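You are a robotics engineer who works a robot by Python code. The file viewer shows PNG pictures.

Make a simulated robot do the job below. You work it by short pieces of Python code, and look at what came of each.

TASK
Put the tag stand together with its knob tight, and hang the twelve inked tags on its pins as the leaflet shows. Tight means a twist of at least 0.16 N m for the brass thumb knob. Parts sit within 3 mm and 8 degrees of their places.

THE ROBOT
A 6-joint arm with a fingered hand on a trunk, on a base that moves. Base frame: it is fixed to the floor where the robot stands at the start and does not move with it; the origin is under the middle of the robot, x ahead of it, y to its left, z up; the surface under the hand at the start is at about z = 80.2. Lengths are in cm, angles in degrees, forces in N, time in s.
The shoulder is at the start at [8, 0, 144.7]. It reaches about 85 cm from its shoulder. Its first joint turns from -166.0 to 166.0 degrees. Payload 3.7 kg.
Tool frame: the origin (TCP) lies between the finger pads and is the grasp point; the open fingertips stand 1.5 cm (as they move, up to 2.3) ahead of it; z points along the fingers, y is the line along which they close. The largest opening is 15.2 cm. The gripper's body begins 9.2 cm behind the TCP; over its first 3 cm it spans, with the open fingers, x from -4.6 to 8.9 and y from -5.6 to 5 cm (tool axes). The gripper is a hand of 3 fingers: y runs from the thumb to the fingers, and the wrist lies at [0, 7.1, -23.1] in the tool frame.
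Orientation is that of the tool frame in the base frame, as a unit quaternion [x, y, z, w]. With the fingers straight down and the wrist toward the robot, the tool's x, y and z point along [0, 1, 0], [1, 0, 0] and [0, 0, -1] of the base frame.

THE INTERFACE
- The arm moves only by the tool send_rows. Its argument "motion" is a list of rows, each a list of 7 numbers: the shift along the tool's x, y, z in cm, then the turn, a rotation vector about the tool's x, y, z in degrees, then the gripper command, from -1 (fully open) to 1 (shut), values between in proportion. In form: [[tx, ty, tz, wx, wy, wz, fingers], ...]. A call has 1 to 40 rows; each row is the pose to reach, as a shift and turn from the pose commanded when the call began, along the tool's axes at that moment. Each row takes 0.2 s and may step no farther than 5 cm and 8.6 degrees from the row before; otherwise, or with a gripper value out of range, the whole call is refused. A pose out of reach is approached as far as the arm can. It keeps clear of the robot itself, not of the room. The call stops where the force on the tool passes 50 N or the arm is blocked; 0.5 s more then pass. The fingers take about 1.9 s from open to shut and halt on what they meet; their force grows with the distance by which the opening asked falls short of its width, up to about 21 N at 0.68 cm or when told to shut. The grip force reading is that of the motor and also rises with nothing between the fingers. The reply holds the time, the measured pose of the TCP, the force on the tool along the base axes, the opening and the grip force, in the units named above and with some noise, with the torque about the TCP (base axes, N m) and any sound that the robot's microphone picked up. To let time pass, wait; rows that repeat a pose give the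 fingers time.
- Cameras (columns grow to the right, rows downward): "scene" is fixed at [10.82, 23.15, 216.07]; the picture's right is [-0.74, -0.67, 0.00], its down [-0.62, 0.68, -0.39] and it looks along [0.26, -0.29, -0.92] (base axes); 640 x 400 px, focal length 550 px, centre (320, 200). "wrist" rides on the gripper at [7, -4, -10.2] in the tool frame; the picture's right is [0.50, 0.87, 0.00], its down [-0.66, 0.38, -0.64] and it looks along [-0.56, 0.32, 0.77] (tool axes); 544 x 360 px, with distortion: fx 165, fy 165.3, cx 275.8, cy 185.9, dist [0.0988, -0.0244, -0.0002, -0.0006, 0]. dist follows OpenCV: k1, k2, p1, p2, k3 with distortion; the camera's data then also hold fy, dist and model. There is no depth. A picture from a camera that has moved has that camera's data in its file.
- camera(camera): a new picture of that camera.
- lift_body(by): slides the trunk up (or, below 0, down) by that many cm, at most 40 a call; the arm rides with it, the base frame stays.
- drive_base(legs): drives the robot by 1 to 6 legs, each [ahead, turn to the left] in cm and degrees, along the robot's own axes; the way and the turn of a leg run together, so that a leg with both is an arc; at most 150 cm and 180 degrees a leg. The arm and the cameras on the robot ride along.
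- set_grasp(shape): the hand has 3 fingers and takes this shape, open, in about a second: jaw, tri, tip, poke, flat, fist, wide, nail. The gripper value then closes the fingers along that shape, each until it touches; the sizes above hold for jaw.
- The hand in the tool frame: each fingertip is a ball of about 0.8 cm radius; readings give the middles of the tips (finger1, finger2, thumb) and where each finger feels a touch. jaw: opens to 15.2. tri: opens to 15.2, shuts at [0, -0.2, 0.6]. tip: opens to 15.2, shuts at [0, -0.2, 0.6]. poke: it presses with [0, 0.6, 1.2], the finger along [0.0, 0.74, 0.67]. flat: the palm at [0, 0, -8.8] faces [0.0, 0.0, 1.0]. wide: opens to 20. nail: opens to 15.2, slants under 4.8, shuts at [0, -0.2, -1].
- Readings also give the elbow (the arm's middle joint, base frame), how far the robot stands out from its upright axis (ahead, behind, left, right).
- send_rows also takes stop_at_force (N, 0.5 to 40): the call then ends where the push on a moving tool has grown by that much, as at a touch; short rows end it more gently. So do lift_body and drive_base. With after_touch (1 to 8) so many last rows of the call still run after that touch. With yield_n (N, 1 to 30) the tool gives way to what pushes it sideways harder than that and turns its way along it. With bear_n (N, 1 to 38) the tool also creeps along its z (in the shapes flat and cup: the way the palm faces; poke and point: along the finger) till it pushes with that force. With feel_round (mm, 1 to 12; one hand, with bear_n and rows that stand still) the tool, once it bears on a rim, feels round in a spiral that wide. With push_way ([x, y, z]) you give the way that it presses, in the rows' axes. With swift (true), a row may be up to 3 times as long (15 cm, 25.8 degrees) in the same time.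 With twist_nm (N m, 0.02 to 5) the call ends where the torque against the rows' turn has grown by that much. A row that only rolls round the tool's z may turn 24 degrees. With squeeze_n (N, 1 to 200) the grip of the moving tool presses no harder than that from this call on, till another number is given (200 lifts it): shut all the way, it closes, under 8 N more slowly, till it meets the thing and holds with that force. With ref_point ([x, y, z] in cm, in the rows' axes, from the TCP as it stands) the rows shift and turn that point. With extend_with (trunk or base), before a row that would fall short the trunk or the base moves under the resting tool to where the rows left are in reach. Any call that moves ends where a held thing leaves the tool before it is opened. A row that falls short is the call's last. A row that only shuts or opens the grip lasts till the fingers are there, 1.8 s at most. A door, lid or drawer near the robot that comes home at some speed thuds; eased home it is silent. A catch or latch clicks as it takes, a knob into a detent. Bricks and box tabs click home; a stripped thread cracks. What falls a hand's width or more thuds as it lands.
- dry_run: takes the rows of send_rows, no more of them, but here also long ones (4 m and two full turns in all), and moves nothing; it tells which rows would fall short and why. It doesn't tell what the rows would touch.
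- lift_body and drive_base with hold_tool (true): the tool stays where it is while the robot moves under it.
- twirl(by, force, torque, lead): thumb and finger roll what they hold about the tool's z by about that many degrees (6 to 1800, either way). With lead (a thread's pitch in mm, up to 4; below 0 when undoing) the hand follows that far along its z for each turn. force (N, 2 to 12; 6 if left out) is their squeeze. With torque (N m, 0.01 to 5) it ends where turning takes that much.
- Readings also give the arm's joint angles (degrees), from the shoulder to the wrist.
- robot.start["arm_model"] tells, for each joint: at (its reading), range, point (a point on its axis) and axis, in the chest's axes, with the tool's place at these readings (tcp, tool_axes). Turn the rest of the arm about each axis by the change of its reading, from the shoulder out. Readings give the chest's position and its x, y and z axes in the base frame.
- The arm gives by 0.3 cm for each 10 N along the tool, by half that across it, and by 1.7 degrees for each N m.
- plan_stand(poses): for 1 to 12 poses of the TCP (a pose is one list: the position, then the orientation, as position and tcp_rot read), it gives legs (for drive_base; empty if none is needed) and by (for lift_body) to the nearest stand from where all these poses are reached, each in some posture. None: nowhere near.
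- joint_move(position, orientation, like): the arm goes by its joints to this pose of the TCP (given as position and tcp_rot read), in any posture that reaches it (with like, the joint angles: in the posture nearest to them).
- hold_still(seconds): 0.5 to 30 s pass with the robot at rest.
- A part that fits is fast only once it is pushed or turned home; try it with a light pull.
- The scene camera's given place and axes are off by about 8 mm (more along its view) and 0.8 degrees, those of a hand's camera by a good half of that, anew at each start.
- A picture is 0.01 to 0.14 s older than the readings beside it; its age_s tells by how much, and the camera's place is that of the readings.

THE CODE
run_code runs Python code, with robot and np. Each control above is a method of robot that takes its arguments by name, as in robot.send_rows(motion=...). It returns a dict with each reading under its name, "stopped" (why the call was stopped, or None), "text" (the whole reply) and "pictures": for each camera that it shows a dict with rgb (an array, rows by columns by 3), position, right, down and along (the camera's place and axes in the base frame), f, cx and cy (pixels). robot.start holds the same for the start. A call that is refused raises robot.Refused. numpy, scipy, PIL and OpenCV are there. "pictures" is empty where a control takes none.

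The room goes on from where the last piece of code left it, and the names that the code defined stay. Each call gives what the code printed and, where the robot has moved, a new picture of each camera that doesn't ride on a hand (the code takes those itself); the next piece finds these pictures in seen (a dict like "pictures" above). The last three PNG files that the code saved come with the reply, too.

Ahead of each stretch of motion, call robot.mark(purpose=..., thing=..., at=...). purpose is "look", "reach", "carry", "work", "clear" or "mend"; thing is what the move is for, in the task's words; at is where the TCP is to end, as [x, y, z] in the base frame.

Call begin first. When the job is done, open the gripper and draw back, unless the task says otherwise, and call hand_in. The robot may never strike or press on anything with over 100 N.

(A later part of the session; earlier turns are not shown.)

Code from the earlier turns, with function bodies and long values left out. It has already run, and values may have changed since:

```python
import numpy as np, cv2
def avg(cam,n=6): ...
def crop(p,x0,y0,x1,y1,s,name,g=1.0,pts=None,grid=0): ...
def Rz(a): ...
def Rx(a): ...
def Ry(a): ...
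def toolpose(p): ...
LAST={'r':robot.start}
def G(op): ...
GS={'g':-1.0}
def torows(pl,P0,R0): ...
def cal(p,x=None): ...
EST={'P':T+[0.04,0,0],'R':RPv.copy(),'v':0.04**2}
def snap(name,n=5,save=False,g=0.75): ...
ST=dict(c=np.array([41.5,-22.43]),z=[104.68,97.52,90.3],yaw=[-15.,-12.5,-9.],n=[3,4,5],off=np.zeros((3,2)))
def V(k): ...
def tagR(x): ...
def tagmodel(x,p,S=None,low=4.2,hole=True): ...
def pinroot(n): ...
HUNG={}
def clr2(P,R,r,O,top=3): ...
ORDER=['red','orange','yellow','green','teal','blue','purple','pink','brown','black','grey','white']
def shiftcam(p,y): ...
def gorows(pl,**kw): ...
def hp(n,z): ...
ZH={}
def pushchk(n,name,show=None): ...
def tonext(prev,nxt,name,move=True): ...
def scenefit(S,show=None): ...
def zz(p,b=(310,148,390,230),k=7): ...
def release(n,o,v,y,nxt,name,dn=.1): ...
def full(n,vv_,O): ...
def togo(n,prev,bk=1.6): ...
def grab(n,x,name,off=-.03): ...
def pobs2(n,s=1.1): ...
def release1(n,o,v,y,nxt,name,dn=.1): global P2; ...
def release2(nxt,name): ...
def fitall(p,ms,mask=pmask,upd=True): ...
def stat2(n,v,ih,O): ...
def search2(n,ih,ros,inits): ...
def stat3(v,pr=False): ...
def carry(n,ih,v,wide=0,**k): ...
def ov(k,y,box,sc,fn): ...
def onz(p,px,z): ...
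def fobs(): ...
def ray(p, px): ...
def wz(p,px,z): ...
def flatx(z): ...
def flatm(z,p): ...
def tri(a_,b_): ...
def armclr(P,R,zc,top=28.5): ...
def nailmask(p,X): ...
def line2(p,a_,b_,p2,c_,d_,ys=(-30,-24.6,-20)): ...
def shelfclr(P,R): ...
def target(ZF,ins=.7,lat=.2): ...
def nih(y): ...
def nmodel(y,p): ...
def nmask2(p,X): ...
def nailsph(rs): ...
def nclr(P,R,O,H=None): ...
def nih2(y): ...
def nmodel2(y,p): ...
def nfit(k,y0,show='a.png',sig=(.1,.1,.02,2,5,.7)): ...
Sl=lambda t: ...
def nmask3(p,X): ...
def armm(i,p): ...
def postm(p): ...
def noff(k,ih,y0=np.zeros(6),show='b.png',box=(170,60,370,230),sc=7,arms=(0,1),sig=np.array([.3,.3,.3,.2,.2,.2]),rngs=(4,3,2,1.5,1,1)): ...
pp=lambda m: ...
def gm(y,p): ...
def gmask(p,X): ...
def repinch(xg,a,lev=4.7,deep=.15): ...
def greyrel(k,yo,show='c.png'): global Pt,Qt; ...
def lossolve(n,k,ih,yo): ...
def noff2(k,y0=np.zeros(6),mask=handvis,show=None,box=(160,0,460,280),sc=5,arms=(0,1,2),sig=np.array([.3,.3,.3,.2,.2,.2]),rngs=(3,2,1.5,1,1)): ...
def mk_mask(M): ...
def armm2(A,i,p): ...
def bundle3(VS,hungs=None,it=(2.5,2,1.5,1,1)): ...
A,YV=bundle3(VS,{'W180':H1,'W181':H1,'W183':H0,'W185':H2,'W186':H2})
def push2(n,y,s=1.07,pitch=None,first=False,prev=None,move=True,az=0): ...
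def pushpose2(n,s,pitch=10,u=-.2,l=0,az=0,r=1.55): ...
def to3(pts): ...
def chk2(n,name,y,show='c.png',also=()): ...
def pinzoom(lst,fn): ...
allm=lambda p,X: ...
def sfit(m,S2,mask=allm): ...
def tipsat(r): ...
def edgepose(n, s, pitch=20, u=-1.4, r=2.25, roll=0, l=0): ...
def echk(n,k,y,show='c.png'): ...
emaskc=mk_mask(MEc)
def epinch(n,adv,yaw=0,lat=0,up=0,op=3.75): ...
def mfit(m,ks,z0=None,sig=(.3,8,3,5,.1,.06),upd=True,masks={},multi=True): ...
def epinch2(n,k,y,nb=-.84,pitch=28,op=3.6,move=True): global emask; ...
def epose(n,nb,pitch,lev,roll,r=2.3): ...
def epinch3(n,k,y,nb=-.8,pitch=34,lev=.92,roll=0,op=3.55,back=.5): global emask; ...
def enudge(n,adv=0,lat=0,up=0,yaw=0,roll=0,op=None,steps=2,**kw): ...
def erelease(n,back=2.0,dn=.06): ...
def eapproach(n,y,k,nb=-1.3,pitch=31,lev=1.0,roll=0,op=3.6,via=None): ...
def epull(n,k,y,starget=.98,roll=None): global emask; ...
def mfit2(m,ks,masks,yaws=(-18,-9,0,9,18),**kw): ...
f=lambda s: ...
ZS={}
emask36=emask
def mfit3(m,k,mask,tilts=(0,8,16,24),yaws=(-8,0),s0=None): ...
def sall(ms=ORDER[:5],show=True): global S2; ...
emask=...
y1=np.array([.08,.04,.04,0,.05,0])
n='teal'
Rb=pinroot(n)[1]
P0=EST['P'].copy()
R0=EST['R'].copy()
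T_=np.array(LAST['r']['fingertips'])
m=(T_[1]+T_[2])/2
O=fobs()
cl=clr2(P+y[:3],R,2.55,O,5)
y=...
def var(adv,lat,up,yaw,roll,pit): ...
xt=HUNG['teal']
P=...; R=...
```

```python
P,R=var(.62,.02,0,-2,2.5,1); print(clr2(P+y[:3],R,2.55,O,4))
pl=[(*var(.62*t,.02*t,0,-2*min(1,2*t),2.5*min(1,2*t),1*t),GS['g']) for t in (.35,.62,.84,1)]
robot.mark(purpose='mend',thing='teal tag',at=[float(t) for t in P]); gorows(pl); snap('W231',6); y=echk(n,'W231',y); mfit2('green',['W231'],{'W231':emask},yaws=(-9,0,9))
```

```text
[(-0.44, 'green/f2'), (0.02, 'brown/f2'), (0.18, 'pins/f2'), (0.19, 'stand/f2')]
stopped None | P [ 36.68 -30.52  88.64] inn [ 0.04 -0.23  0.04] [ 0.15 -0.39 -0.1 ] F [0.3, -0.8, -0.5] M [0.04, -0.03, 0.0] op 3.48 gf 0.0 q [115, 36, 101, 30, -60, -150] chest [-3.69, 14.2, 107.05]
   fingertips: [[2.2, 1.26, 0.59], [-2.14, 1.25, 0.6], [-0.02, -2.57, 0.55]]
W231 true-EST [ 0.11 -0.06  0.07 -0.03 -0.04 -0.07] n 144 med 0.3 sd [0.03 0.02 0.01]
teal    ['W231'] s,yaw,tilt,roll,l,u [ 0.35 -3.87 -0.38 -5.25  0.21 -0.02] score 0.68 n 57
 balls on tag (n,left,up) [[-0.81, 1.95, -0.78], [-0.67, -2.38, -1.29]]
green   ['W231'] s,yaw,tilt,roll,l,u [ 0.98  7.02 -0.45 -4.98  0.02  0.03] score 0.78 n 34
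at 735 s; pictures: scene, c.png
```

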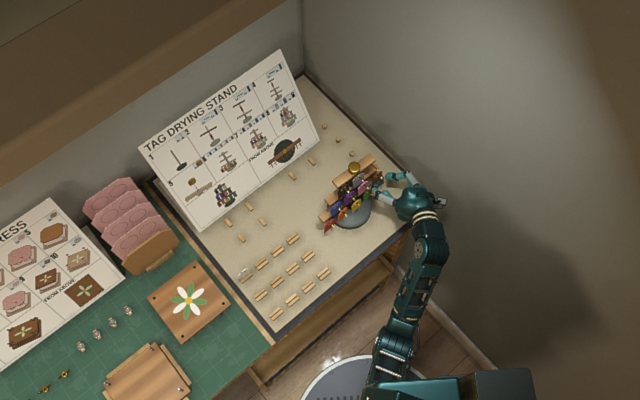

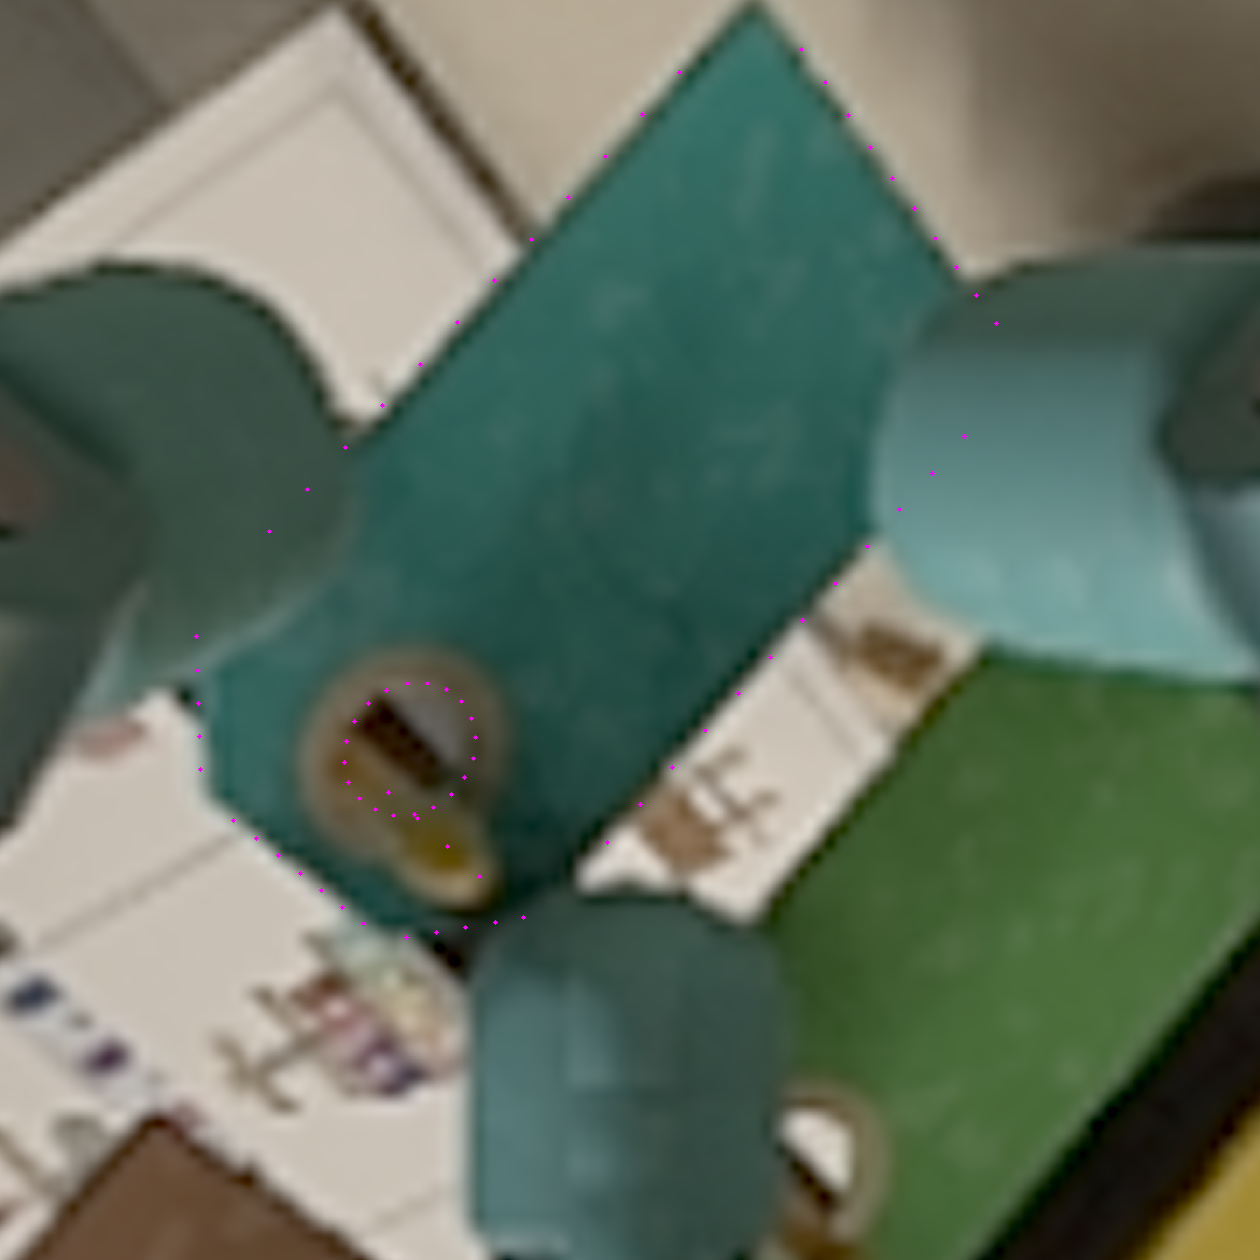

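```python
n='teal'; P0,R0=EST['P'].copy(),EST['R'].copy(); f=lambda a,l:P0+Rb@[a,l,0]
robot.mark(purpose='reach',thing='teal tag',at=[float(t) for t in f(.04,.2)])
r=gorows([(f(.02,.1),R0,GS['g']),(f(.04,.2),R0,G(3.1)),(f(.04,.2),R0,G(2.4)),(f(.04,.2),R0,G(2.4)),(f(.04,.2),R0,G(2.4))],squeeze_n=3)
snap('W232',6); y=YV['W232']=noff2('W232',y,mask=emaskc,sig=np.array([.12,.12,.1,.15,.15,.15]),rngs=(2,1.5,1,1)); mfit3(n,'W232',emaskc,tilts=(0,8,16),yaws=(-4,),s0=.35)
```

```text
stopped None | P [ 36.78 -30.32  88.65] inn [0.09 0.02 0.04] [ 0.05 -0.23 -0.04] F [-0.5, -1.1, -0.4] M [-0.02, 0.03, -0.02] op 2.23 gf 0.1 q [115, 36, 101, 30, -61, -150] chest [-3.69, 14.21, 107.05]
   mean force: [0.04, -0.18, -0.05] | fingertips: [[1.65, 1.09, 0.53], [-1.76, 0.97, 0.61], [0.01, -2.01, 0.7]]
W232 true-EST [ 0.01  0.05  0.11  0.07  0.07 -0.05] n 138 med 0.38 sd [0.03 0.02 0.01]
teal    ['W232'] s,yaw,tilt,roll,l,u [ 0.29 -5.84  0.43 -2.62  0.25 -0.02] score 0.60 n 54
 balls on tag [[-1.08, 1.75, -1.03], [-0.79, -1.68, -1.42]]
at 737 s; pictures: scene, c.png
```

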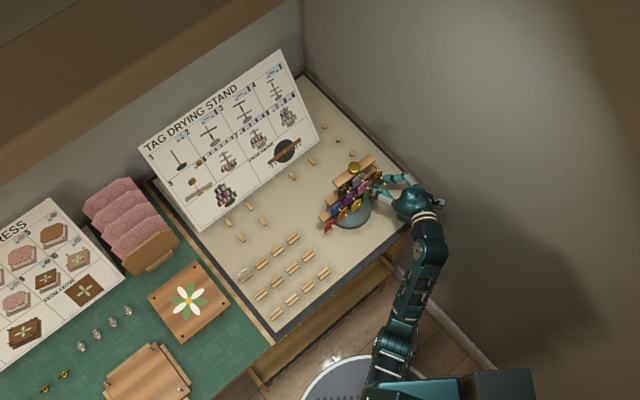

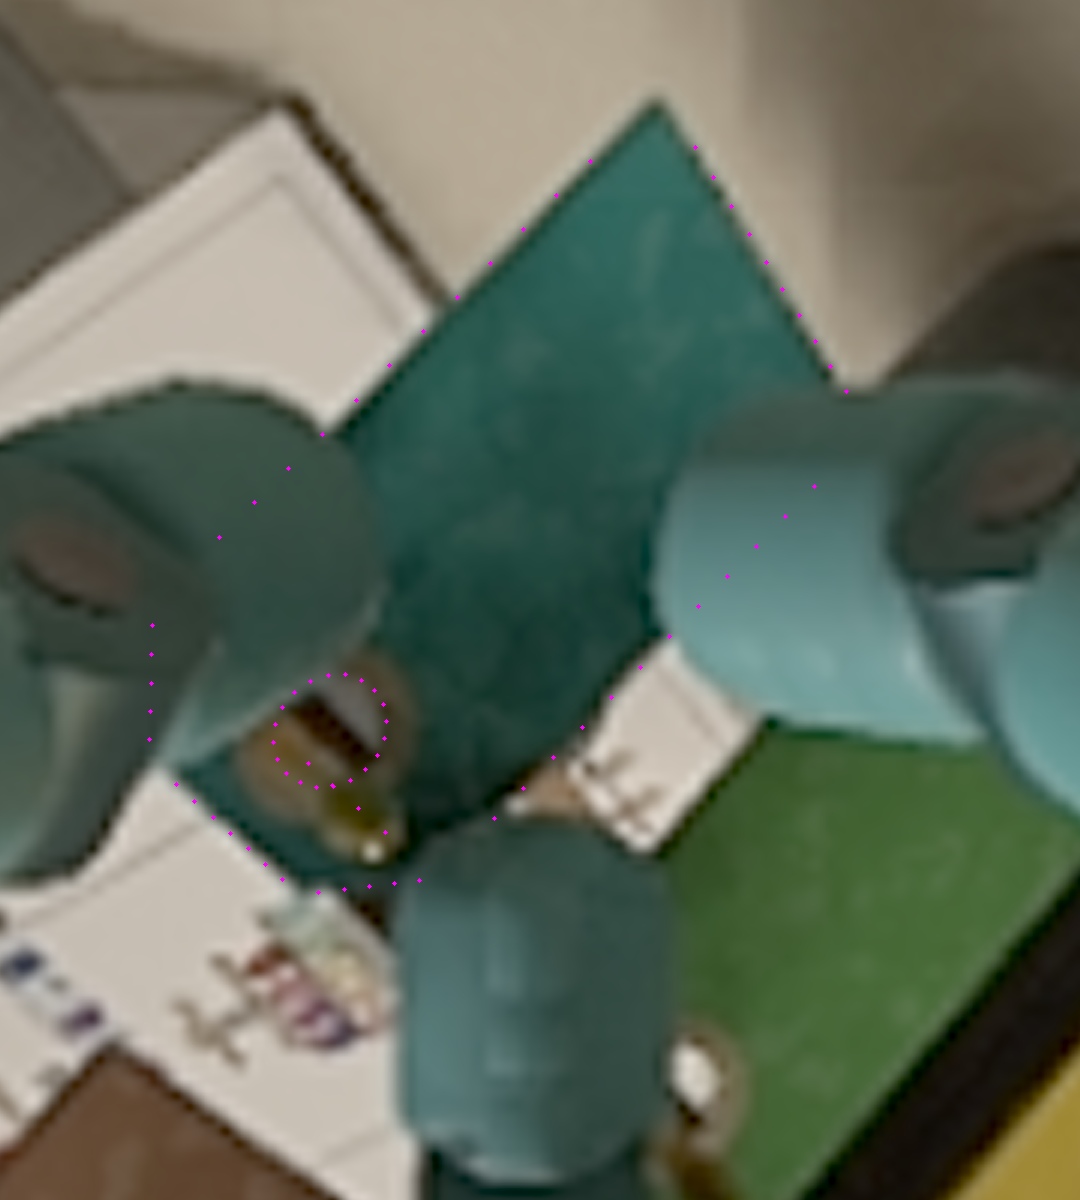

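```python
P0,R0=EST['P'].copy(),EST['R'].copy(); T_=np.array(LAST['r']['fingertips']); m=(T_[1]+T_[2])/2
P,R=var(.13,.0,.0,-3.5,0,0); print(clr2(P+y[:3],R,2.4,O,4))
pl=[(*var(0,0,0,0,0,0),G(3.25)),(*var(.04,0,0,-2,0,0),G(3.25)),(P,R,G(3.25))]
robot.mark(purpose='mend',thing='teal tag',at=[float(t) for t in P]); gorows(pl,squeeze_n=3); snap('W233',6); e36=emask; emask=lambda p,X:emask36(p,X)&emaskc(p,X); y=echk(n,'W233',y); emask=emask36
```

```text
[(-0.53, 'green/f2'), (-0.19, 'brown/f2'), (0.05, 'stand/f2'), (0.27, 'pins/f2')]
stopped None | P [ 36.93 -30.31  88.64] inn [ 0.03 -0.12 -0.06] [-0.14  0.24 -0.04] F [-0.9, -0.4, 0.1] M [0.02, 0.0, 0.03] op 3.28 gf 0.1 q [113, 35, 104, 24, -60, -146] chest [-3.7, 14.22, 107.05]
   fingertips: [[2.09, 1.12, 0.61], [-2.16, 1.24, 0.61], [-0.01, -2.38, 0.53]] | touch: [-, [-2.26, 0.7, 1.56], -]
W233 true-EST [-0.04 -0.03  0.01 -0.04 -0.01 -0.07] n 121 med 0.25 sd [0.03 0.01 0.01]
teal    ['W233'] s,yaw,tilt,roll,l,u [ 0.23 -4.44 -0.56 -5.17  0.2  -0.05] score 0.69 n 54
 balls on tag (n,left,up) [[-0.77, 2.14, -0.79], [-0.94, -2.03, -1.35]]
at 738 s; pictures: scene, c.png
```

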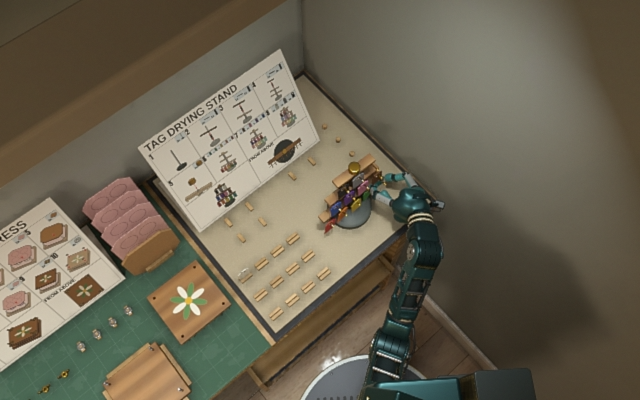

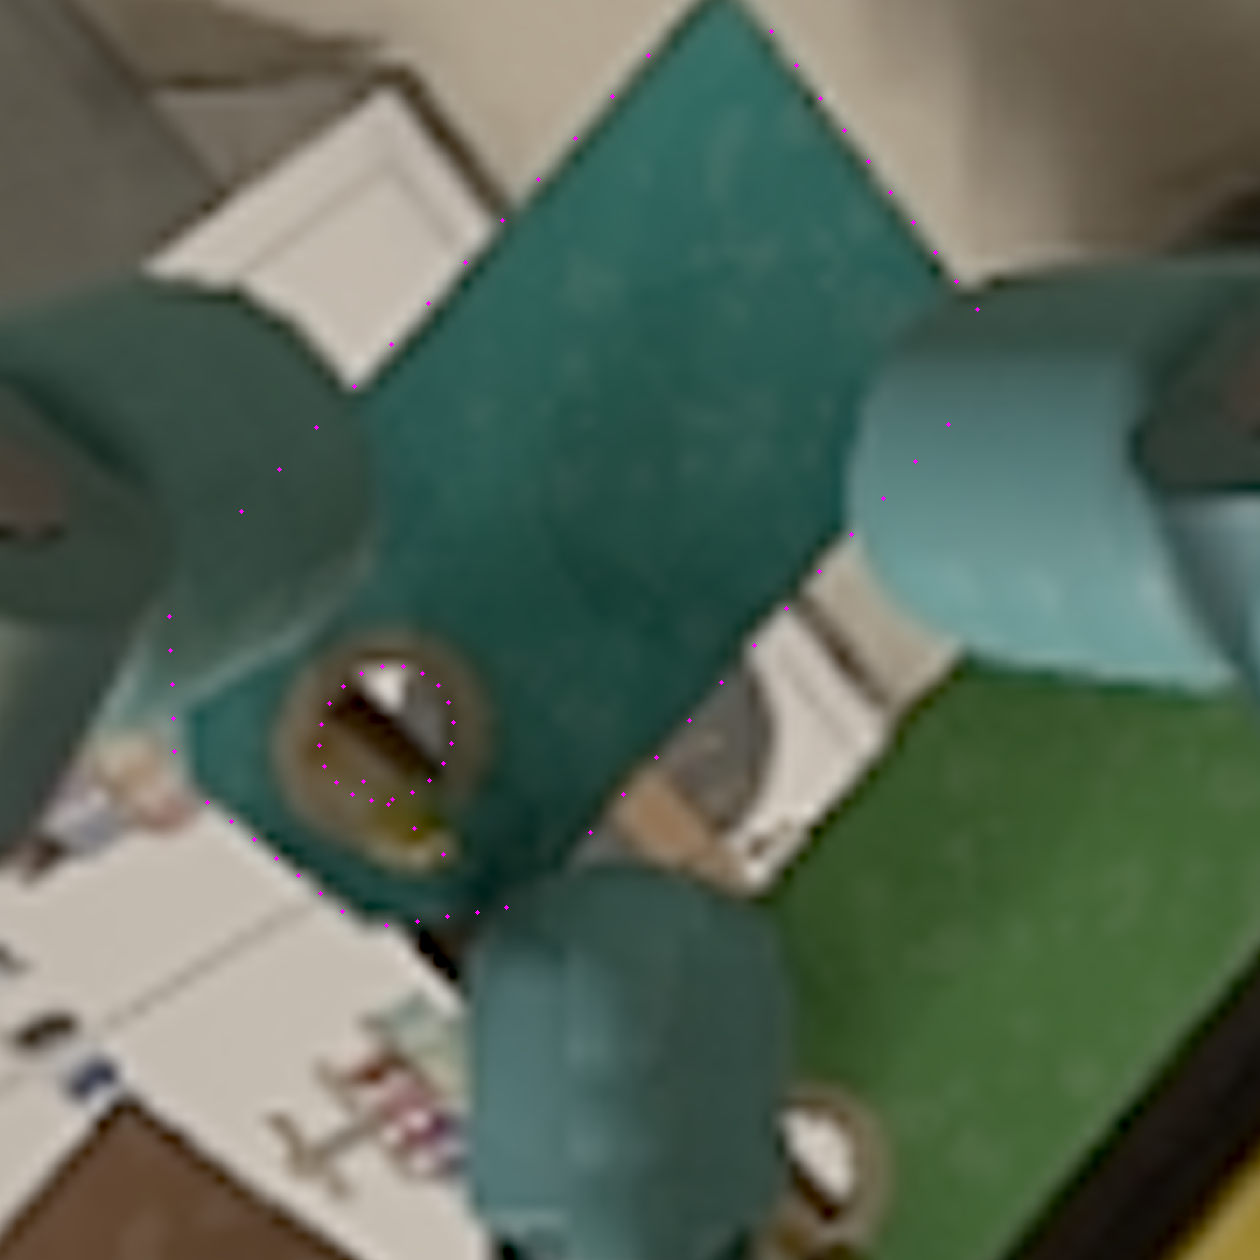

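```python
P0,R0=EST['P'].copy(),EST['R'].copy(); T_=np.array(LAST['r']['fingertips']); m=T_[1]
Pa,Ra=var(-.02,-.03,0,2.9,0,0); Pb,Rb2=var(.05,-.03,0,2.9,0,0)
robot.mark(purpose='reach',thing='teal tag',at=[float(t) for t in Pb])
r=gorows([(Pa,Ra,GS['g']),(Pa,Ra,GS['g']),(Pb,Rb2,G(2.3)),(Pb,Rb2,G(2.3)),(Pb,Rb2,G(2.3))],squeeze_n=3)
snap('W234',6); y=YV['W234']=noff2('W234',y,mask=emaskc,sig=np.array([.12,.12,.1,.15,.15,.15]),rngs=(2,1.5,1,1)); mfit3(n,'W234',emaskc,tilts=(0,8,16),yaws=(-4,),s0=.25)
```

```text
stopped None | P [ 37.05 -30.42  88.65] inn [-0.08  0.02  0.04] [-0.15  0.12 -0.01] F [0.0, 0.7, 1.2] M [-0.01, -0.03, 0.0] op 2.63 gf 3.0 q [114, 36, 101, 28, -60, -149] chest [-3.69, 14.21, 107.05]
   mean force: [0.09, 0.43, 0.39] | fingertips: [[1.36, 0.8, 0.48], [-1.84, 0.92, 0.59], [-0.03, -2.12, 0.61]] | touch: [-, [-1.9, 0.48, 1.47], [-0.53, -2.28, 1.5]]
W234 true-EST [-0.1   0.09  0.01 -0.05  0.02 -0.02] n 142 med 0.3 sd [0.03 0.01 0.01]
teal    ['W234'] s,yaw,tilt,roll,l,u [ 0.15 -1.84 -0.29 -5.77  0.14 -0.04] score 0.69 n 55
 balls on tag [[-0.89, 1.9, -0.91], [-0.95, -1.6, -1.46]]
at 740 s; pictures: scene, c.png
```

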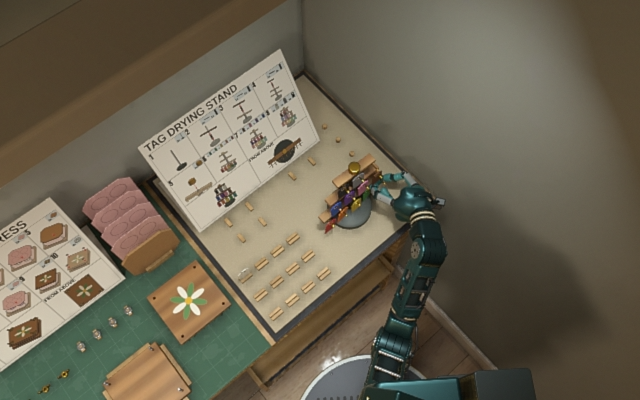

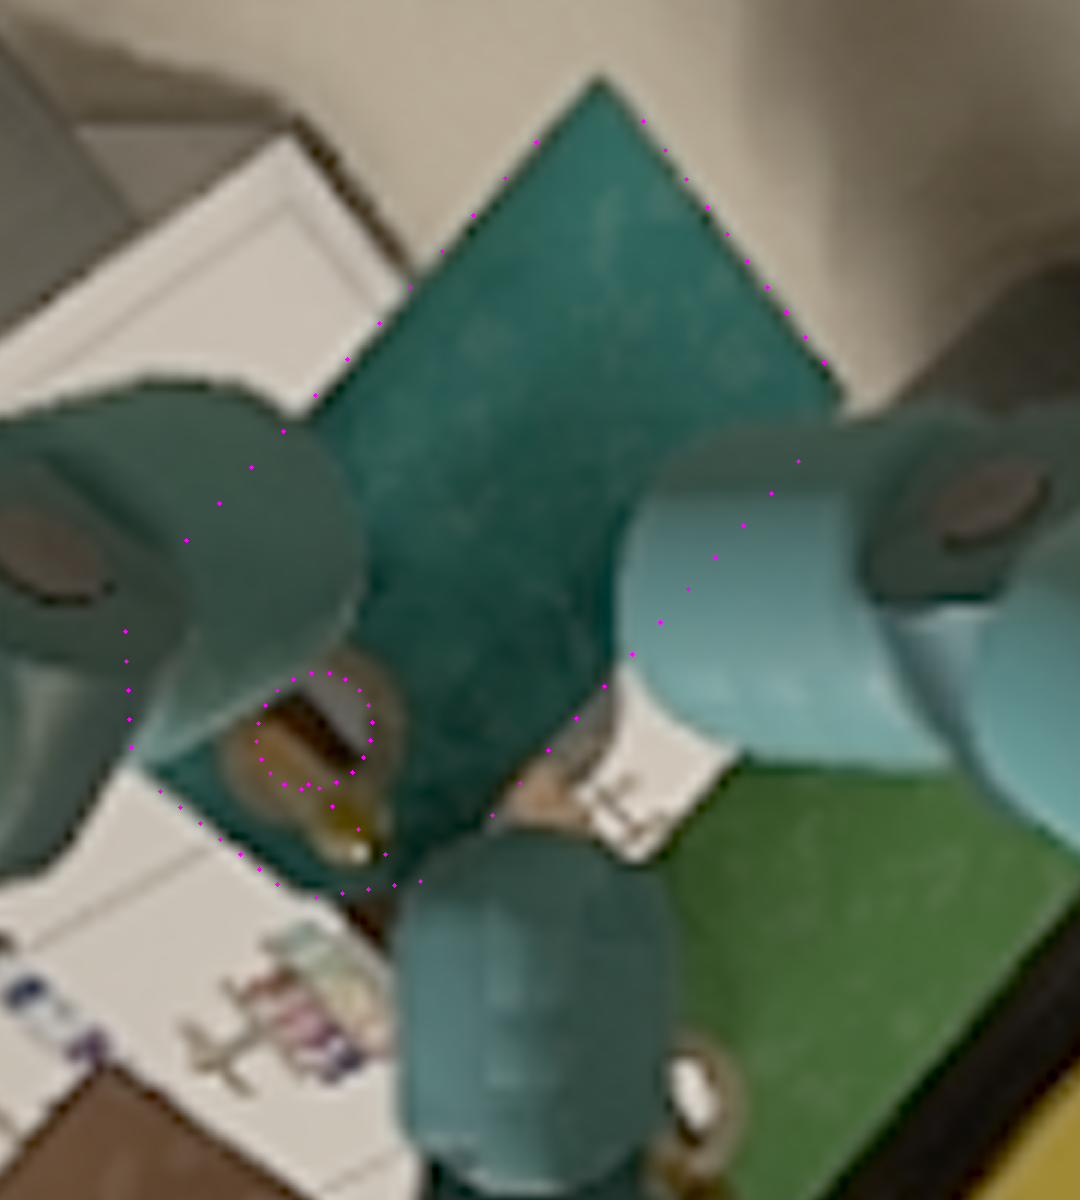

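```python
P0=EST['P'].copy(); R0=EST['R'].copy(); g=GS['g']
pl=[(P0+Rb@[-d,0,u],R0,g) for d,u in [(.06,.07),(.22,.12),(.45,.12),(.7,.12),(.92,.12),(1.05,.1),(1.07,.04)]]
robot.mark(purpose='work',thing='teal tag',at=[float(t) for t in pl[-1][0]]); gorows(pl); snap('W235',6)
y=YV['W235']=noff2('W235',y,mask=emaskc,sig=np.array([.12,.12,.1,.15,.15,.15]),rngs=(2,1.5,1,1)); mfit3(n,'W235',emaskc,tilts=(0,8),yaws=(-2,),s0=1.2); ZH['green']=np.array([.7,8,0,-5.6,.2,-.04]); sall()
```

```text
stopped None | P [ 35.99 -30.24  88.7 ] inn [0.02 0.09 0.06] [-0.13  0.1  -0.05] F [0.5, 0.3, 0.8] M [-0.02, 0.0, 0.04] op 2.59 gf 3.3 q [116, 35, 103, 29, -62, -150] chest [-3.69, 14.21, 107.05]
   fingertips: [[1.39, 0.8, 0.35], [-1.84, 0.92, 0.59], [-0.03, -2.12, 0.61]] | touch: [-, [-1.91, 0.51, 1.49], [-0.42, -2.27, 1.51]]
W235 true-EST [0.13 0.08 0.03 0.02 0.01 0.06] n 135 med 0.32 sd [0.04 0.02 0.02]
teal    ['W235'] s,yaw,tilt,roll,l,u [ 0.95  2.14  6.6  -4.19  0.14  0.  ] score 0.60 n 51
 balls on tag [[-0.73, 2.0, -1.01], [-1.01, -1.49, -1.5]]
red fit [ 1.231  3.846  0.07   4.45  -0.176 -0.048] n [49] med 0.14 inl 0.8
orange fit [ 0.861  7.557  0.062  3.365 -0.127 -0.05 ] n [48] med 0.09 inl 0.92
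yellow fit [ 1.125  1.477  0.706 -5.576  0.202 -0.049] n [51] med 0.12 inl 0.96
green fit [ 0.423 11.239  0.468 -6.117  0.185 -0.048] n [47] med 0.18 inl 0.79
teal fit [  0.759 -11.477   0.418  -4.496   0.155  -0.052] n [41] med 0.22 inl 0.73
at 741 s; pictures: scene, c.png, s.png
```

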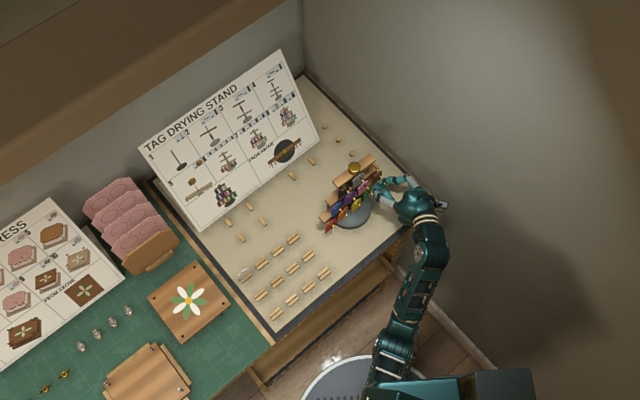

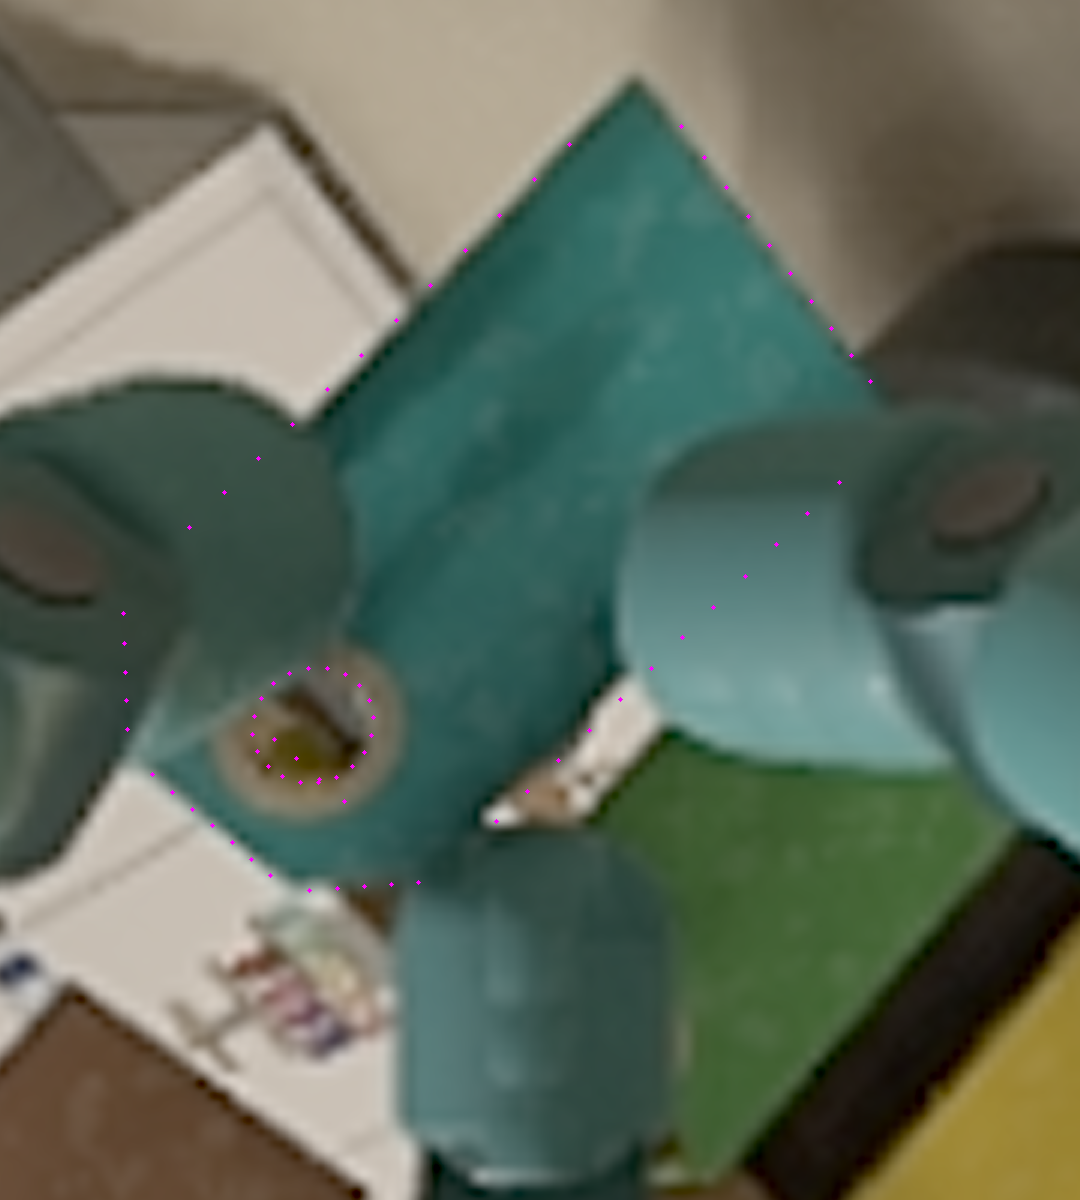

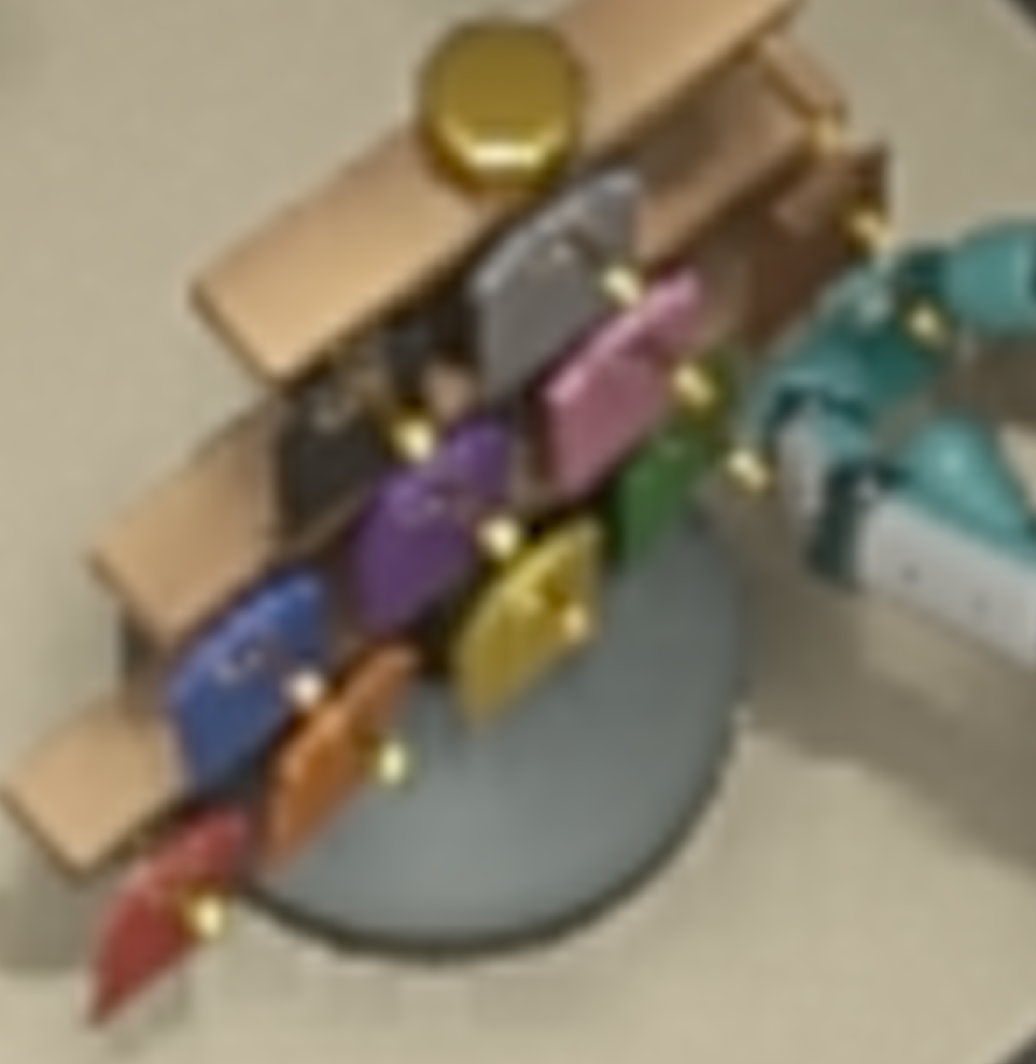

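```python
S=cal(avg('scene',16)); print(ST['yaw']); Y0=list(ST['yaw'])
xx=scenefit(S,show='s.png')
ST['yaw']=[Y0[0],Y0[1]+1.5,Y0[2]+1.5] if isinstance(ST['yaw'],list) else np.array([Y0[0],Y0[1]+1.5,Y0[2]+1.5]); xx=scenefit(S); ST['yaw'][1]=Y0[1]; ST['yaw'][2]=Y0[2]
```

```text
[np.float64(-10.861459748527677), np.float64(-10.160257134659485), np.float64(-8.413927419651536)]
fit [ 0.003 -0.097  1.163  2.282  0.754] n [291] med 0.33 inl 0.65
yaws [-9.7  -7.88 -7.66]
fit [ 0.004 -0.091  1.182  0.75  -0.618] n [299] med 0.33 inl 0.65
yaws [-9.68 -7.91 -7.53]
at 741 s; pictures: s.png
```

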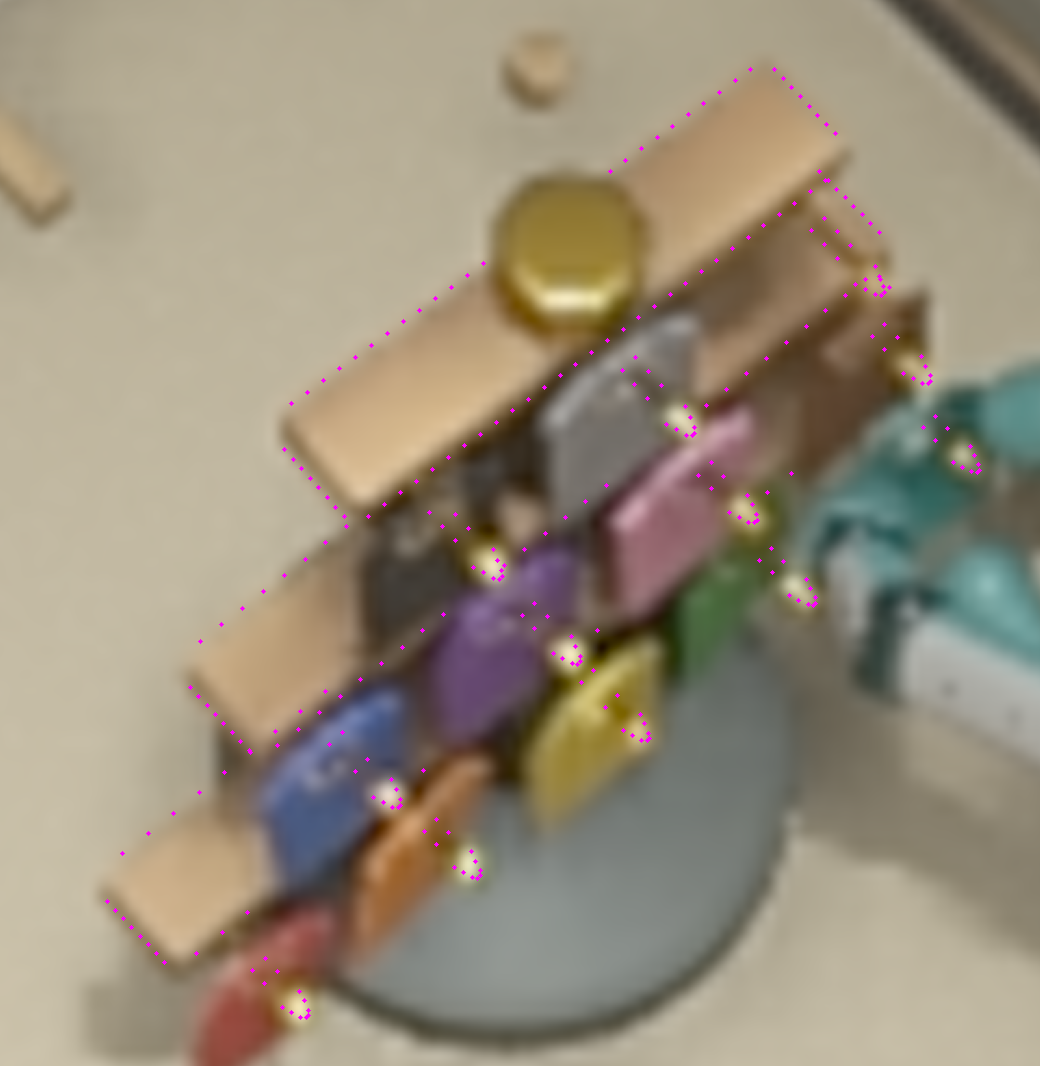

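```python
ST['yaw'][1]=Y0[1]+1.0; ST['yaw'][2]=Y0[2]+.75
for m in HUNG: HUNG[m]=hp(m,ZH[m])
x=scenefit(S)
y=YV['W235']=noff2('W235',y,mask=emaskc,sig=np.array([.12,.12,.1,.15,.15,.15]),rngs=(2,1.5,1,1)); mfit3(n,'W235',emaskc,tilts=(0,8),yaws=(-2,),s0=1.2)
ZH['green']=np.array([.5,10,0,-5.6,.2,-.04]); sall(ORDER[:11])
P,R=toolpose(V('W235')['raw']); a,Rb=pinroot('teal'); tp=np.array(LAST['r']['fingertips'])@R.T+P+y[:3]; print(np.round(((tp-a)@Rb)*[-1,1,1],2))
```

```text
fit [ 0.005 -0.097  1.138  1.366 -0.039] n [291] med 0.32 inl 0.65
yaws [-9.72 -7.79 -7.7 ]
W235 true-EST [ 0.1   0.13  0.07 -0.06  0.1  -0.08] n 134 med 0.3 sd [0.03 0.02 0.02]
teal    ['W235'] s,yaw,tilt,roll,l,u [ 1.03 -0.53  7.83 -5.19  0.24  0.04] score 0.60 n 51
 balls on tag [[-0.85, 1.96, -1.01], [-1.0, -1.53, -1.55]]
red fit [ 1.115  2.961 -0.001  4.743 -0.164 -0.049] n [49] med 0.13 inl 0.86
orange fit [ 0.797  6.431  0.009  3.506 -0.12  -0.05 ] n [48] med 0.09 inl 0.94
yellow fit [ 1.112  0.676  0.706 -5.252  0.217 -0.051] n [51] med 0.12 inl 0.96
green fit [ 0.353  9.8    1.18  -6.412  0.17  -0.046] n [43] med 0.22 inl 0.91
teal fit [  0.841 -12.863   0.005  -5.007   0.21   -0.055] n [46] med 0.25 inl 0.59
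blue fit [ 0.915  0.42   1.303 -3.44   0.109 -0.05 ] n [50] med 0.13 inl 0.96
purple fit [ 0.777 -0.979  1.096 -4.803  0.17  -0.05 ] n [50] med 0.19 inl 0.82
pink fit [ 0.774  0.052  0.907 -4.869  0.165 -0.051] n [50] med 0.13 inl 0.86
brown fit [ 0.868 -0.19   0.105 -5.246  0.199 -0.052] n [49] med 0.22 inl 0.94
black fit [ 0.838  0.46  -0.149 -2.81   0.072 -0.049] n [42] med 0.09 inl 0.81
grey fit [ 0.706 -1.106  0.79  -6.146  0.172 -0.046] n [50] med 0.1 inl 0.86
[[ 3.69  0.63 -2.54]
 [ 1.94  2.16 -0.28]
 [ 2.15 -1.37 -0.48]]
at 741 s; pictures: c.png, s.png
```

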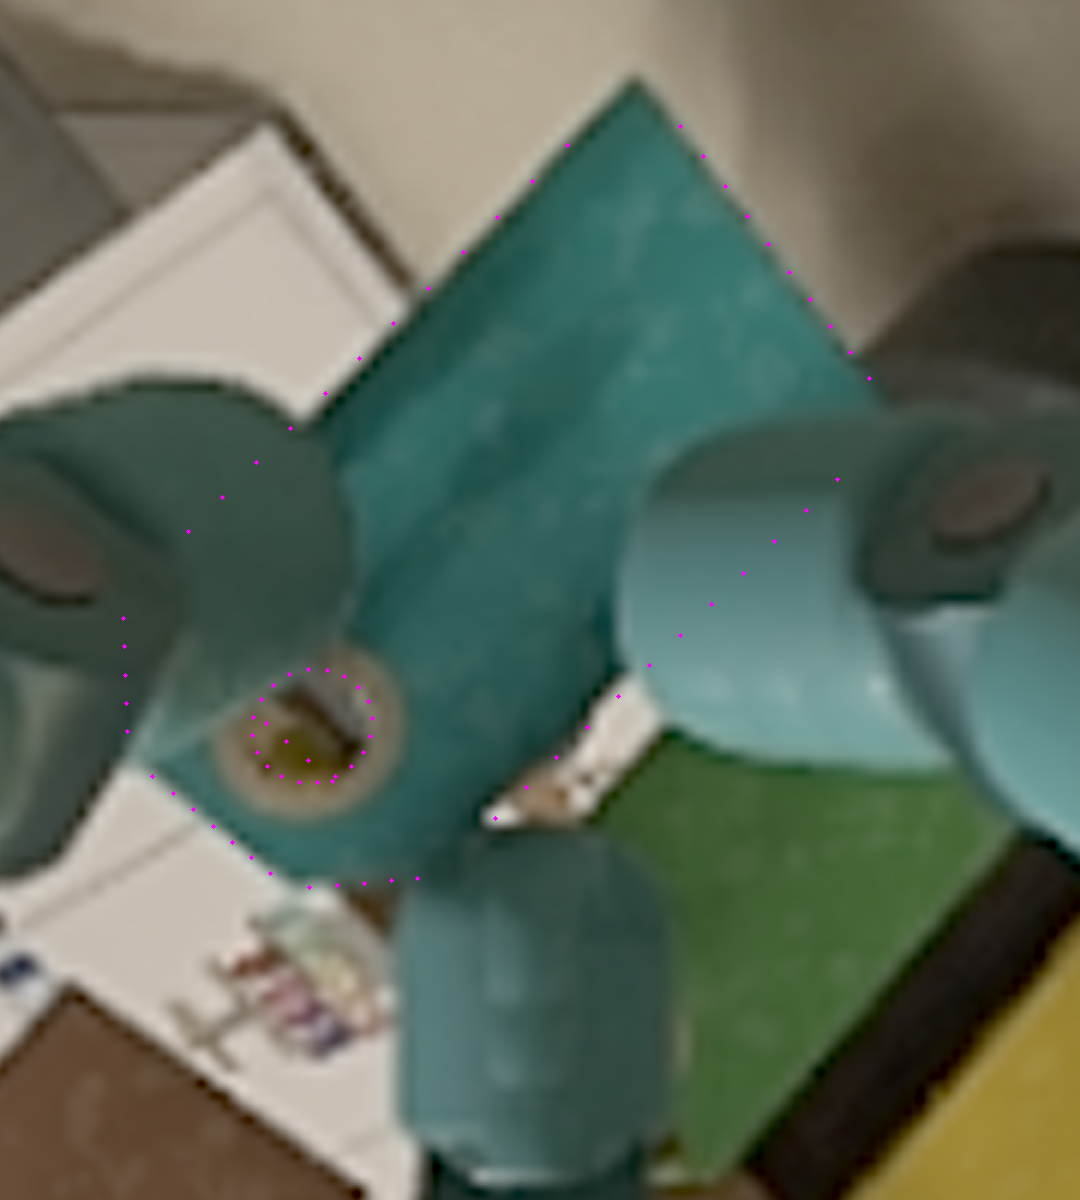

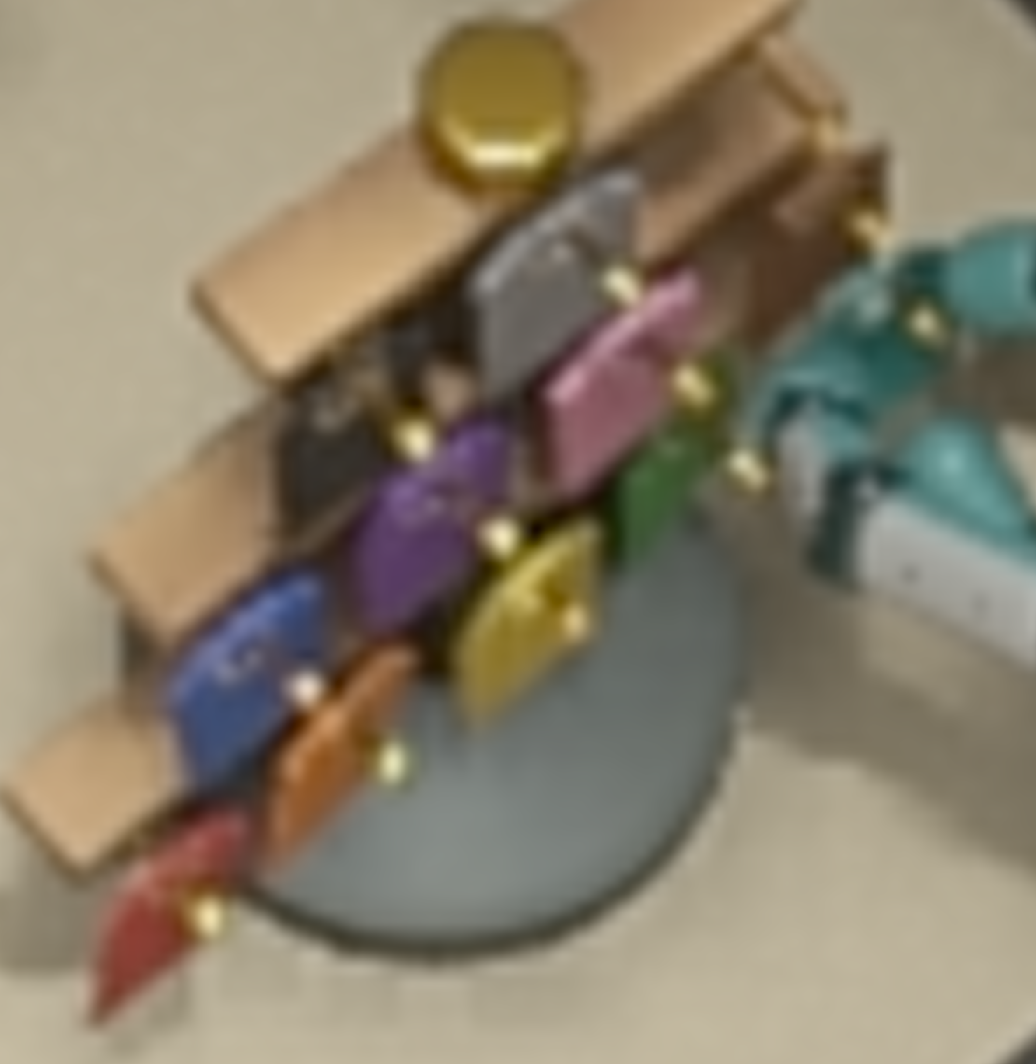

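```python
n='teal'; z=ZH[n].copy(); a,Rb=pinroot(n); P0=EST['P'].copy(); R0=EST['R'].copy(); g=GS['g']; top_=a+Rb@[-z[0],z[4],.16+z[5]]-y[:3]; pl=[]
for t,up in [(.3,.05),(.7,.06),(1,.04),(1,-.03)]:
    Q=Rb@Ry(-4*t)@Rb.T; pl.append((top_+Q@(P0-top_)+Rb@[-.45*t,-.03*t,up],Q@R0,g))
Pe,Re=pl[-1][:2]
pl+=[(Pe+Rb@[0,0,-.05],Re,g),(Pe+Rb@[-.02,0,-.05],Re,G(3.5)),(Pe+Rb@[-.06,0,-.05],Re,G(3.5)),(Pe+Rb@[-.25,0,-.03],Re,G(3.5)),(Pe+Rb@[-.7,0,0],Re,G(3.5)),(Pe+Rb@[-1.5,0,.05],Re,G(3.5)),(Pe+Rb@[-2.6,.1,.2],Re,G(3.2))]
print([clr2(P+y[:3],R,2.55,fobs(),2) for P,R,g in pl[-3:]])
t=robot.dry_run(motion=torows(pl,P0,R0))['text']; print(t)
if 'every row is in reach' in t:
    robot.mark(purpose='work',thing='teal tag',at=[float(t) for t in Pe]); gorows(pl); snap('W236',6)
    ZH[n]=np.array([1.5,0,0,-5,.2,-.04]); ZH['green']=ZS['green'].copy(); ZH['yellow']=ZS['yellow'].copy()
    for m in HUNG: HUNG[m]=hp(m,ZH[m])
    y=YV['W236']=noff2('W236',y,mask=emask,sig=np.array([.12,.12,.1,.15,.15,.15]),rngs=(2,1.5,1,1))
    sall()
    for m in ['teal','green','yellow','orange']: mfit2(m,['W236'],{'W236':emask},yaws=(-9,0,9))
    p=shiftcam(V('W236'),y); crop(p,170,80,380,290,5,'c.png',g=.65,pts=np.vstack([tagmodel(HUNG[m],p,low=5.75)[0] for m in ORDER[:5]]))
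```

```text
[[(0.65, 'pins/f2'), (1.16, 'teal/f2')], [(1.23, 'pins/f2'), (1.91, 'teal/f2')], [(2.07, 'pins/f2'), (3.01, 'teal/f2')]]
every row is in reach
fingertips at the last pose, as now bent (base frame): [[32.7, -29.6, 87.1], [34.4, -28.2, 89.5], [33.8, -31.8, 89.3]]
stopped None | P [ 33.02 -29.78  88.72] inn [-0.12 -0.   -0.03] [-0.04  0.12  0.03] F [-0.3, 0.6, 0.0] M [0.0, -0.01, 0.02] op 3.18 gf 0.1 q [120, 32, 106, 36, -60, -151] chest [-3.69, 14.21, 107.05]
   fingertips: [[1.97, 1.13, 0.64], [-2.05, 1.1, 0.62], [-0.03, -2.43, 0.58]]
W236 true-EST [-0.01  0.15  0.01 -0.01  0.04 -0.1 ] n 142 med 0.25 sd [0.04 0.02 0.02]
red fit [ 1.094  2.142  0.122  4.648 -0.167 -0.049] n [50] med 0.08 inl 0.86
orange fit [ 0.78   6.766  0.266  3.593 -0.11  -0.052] n [49] med 0.11 inl 0.9
yellow fit [ 1.091  0.608  0.767 -4.807  0.202 -0.052] n [50] med 0.11 inl 0.96
green fit [ 0.478 10.28   0.441 -6.225  0.226 -0.05 ] n [39] med 0.1 inl 0.77
teal fit [ 1.528  1.023 -1.174 -4.207  0.211 -0.056] n [51] med 0.08 inl 0.98
teal    ['W236'] s,yaw,tilt,roll,l,u [ 1.7  -2.16 -1.7  -4.05  0.15 -0.02] score 0.76 n 41
green   ['W236'] s,yaw,tilt,roll,l,u [ 0.52  9.35  2.07 -4.82  0.19 -0.04] score 0.73 n 27
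yellow  ['W236'] s,yaw,tilt,roll,l,u [ 1.44 -0.82  1.   -5.99  0.06  0.03] score 0.62 n 60
orange  ['W236'] s,yaw,tilt,roll,l,u [ 0.7   5.81  2.26  2.82 -0.06 -0.04] score 0.74 n 71
at 744 s; pictures: scene, s.png, c.png
```

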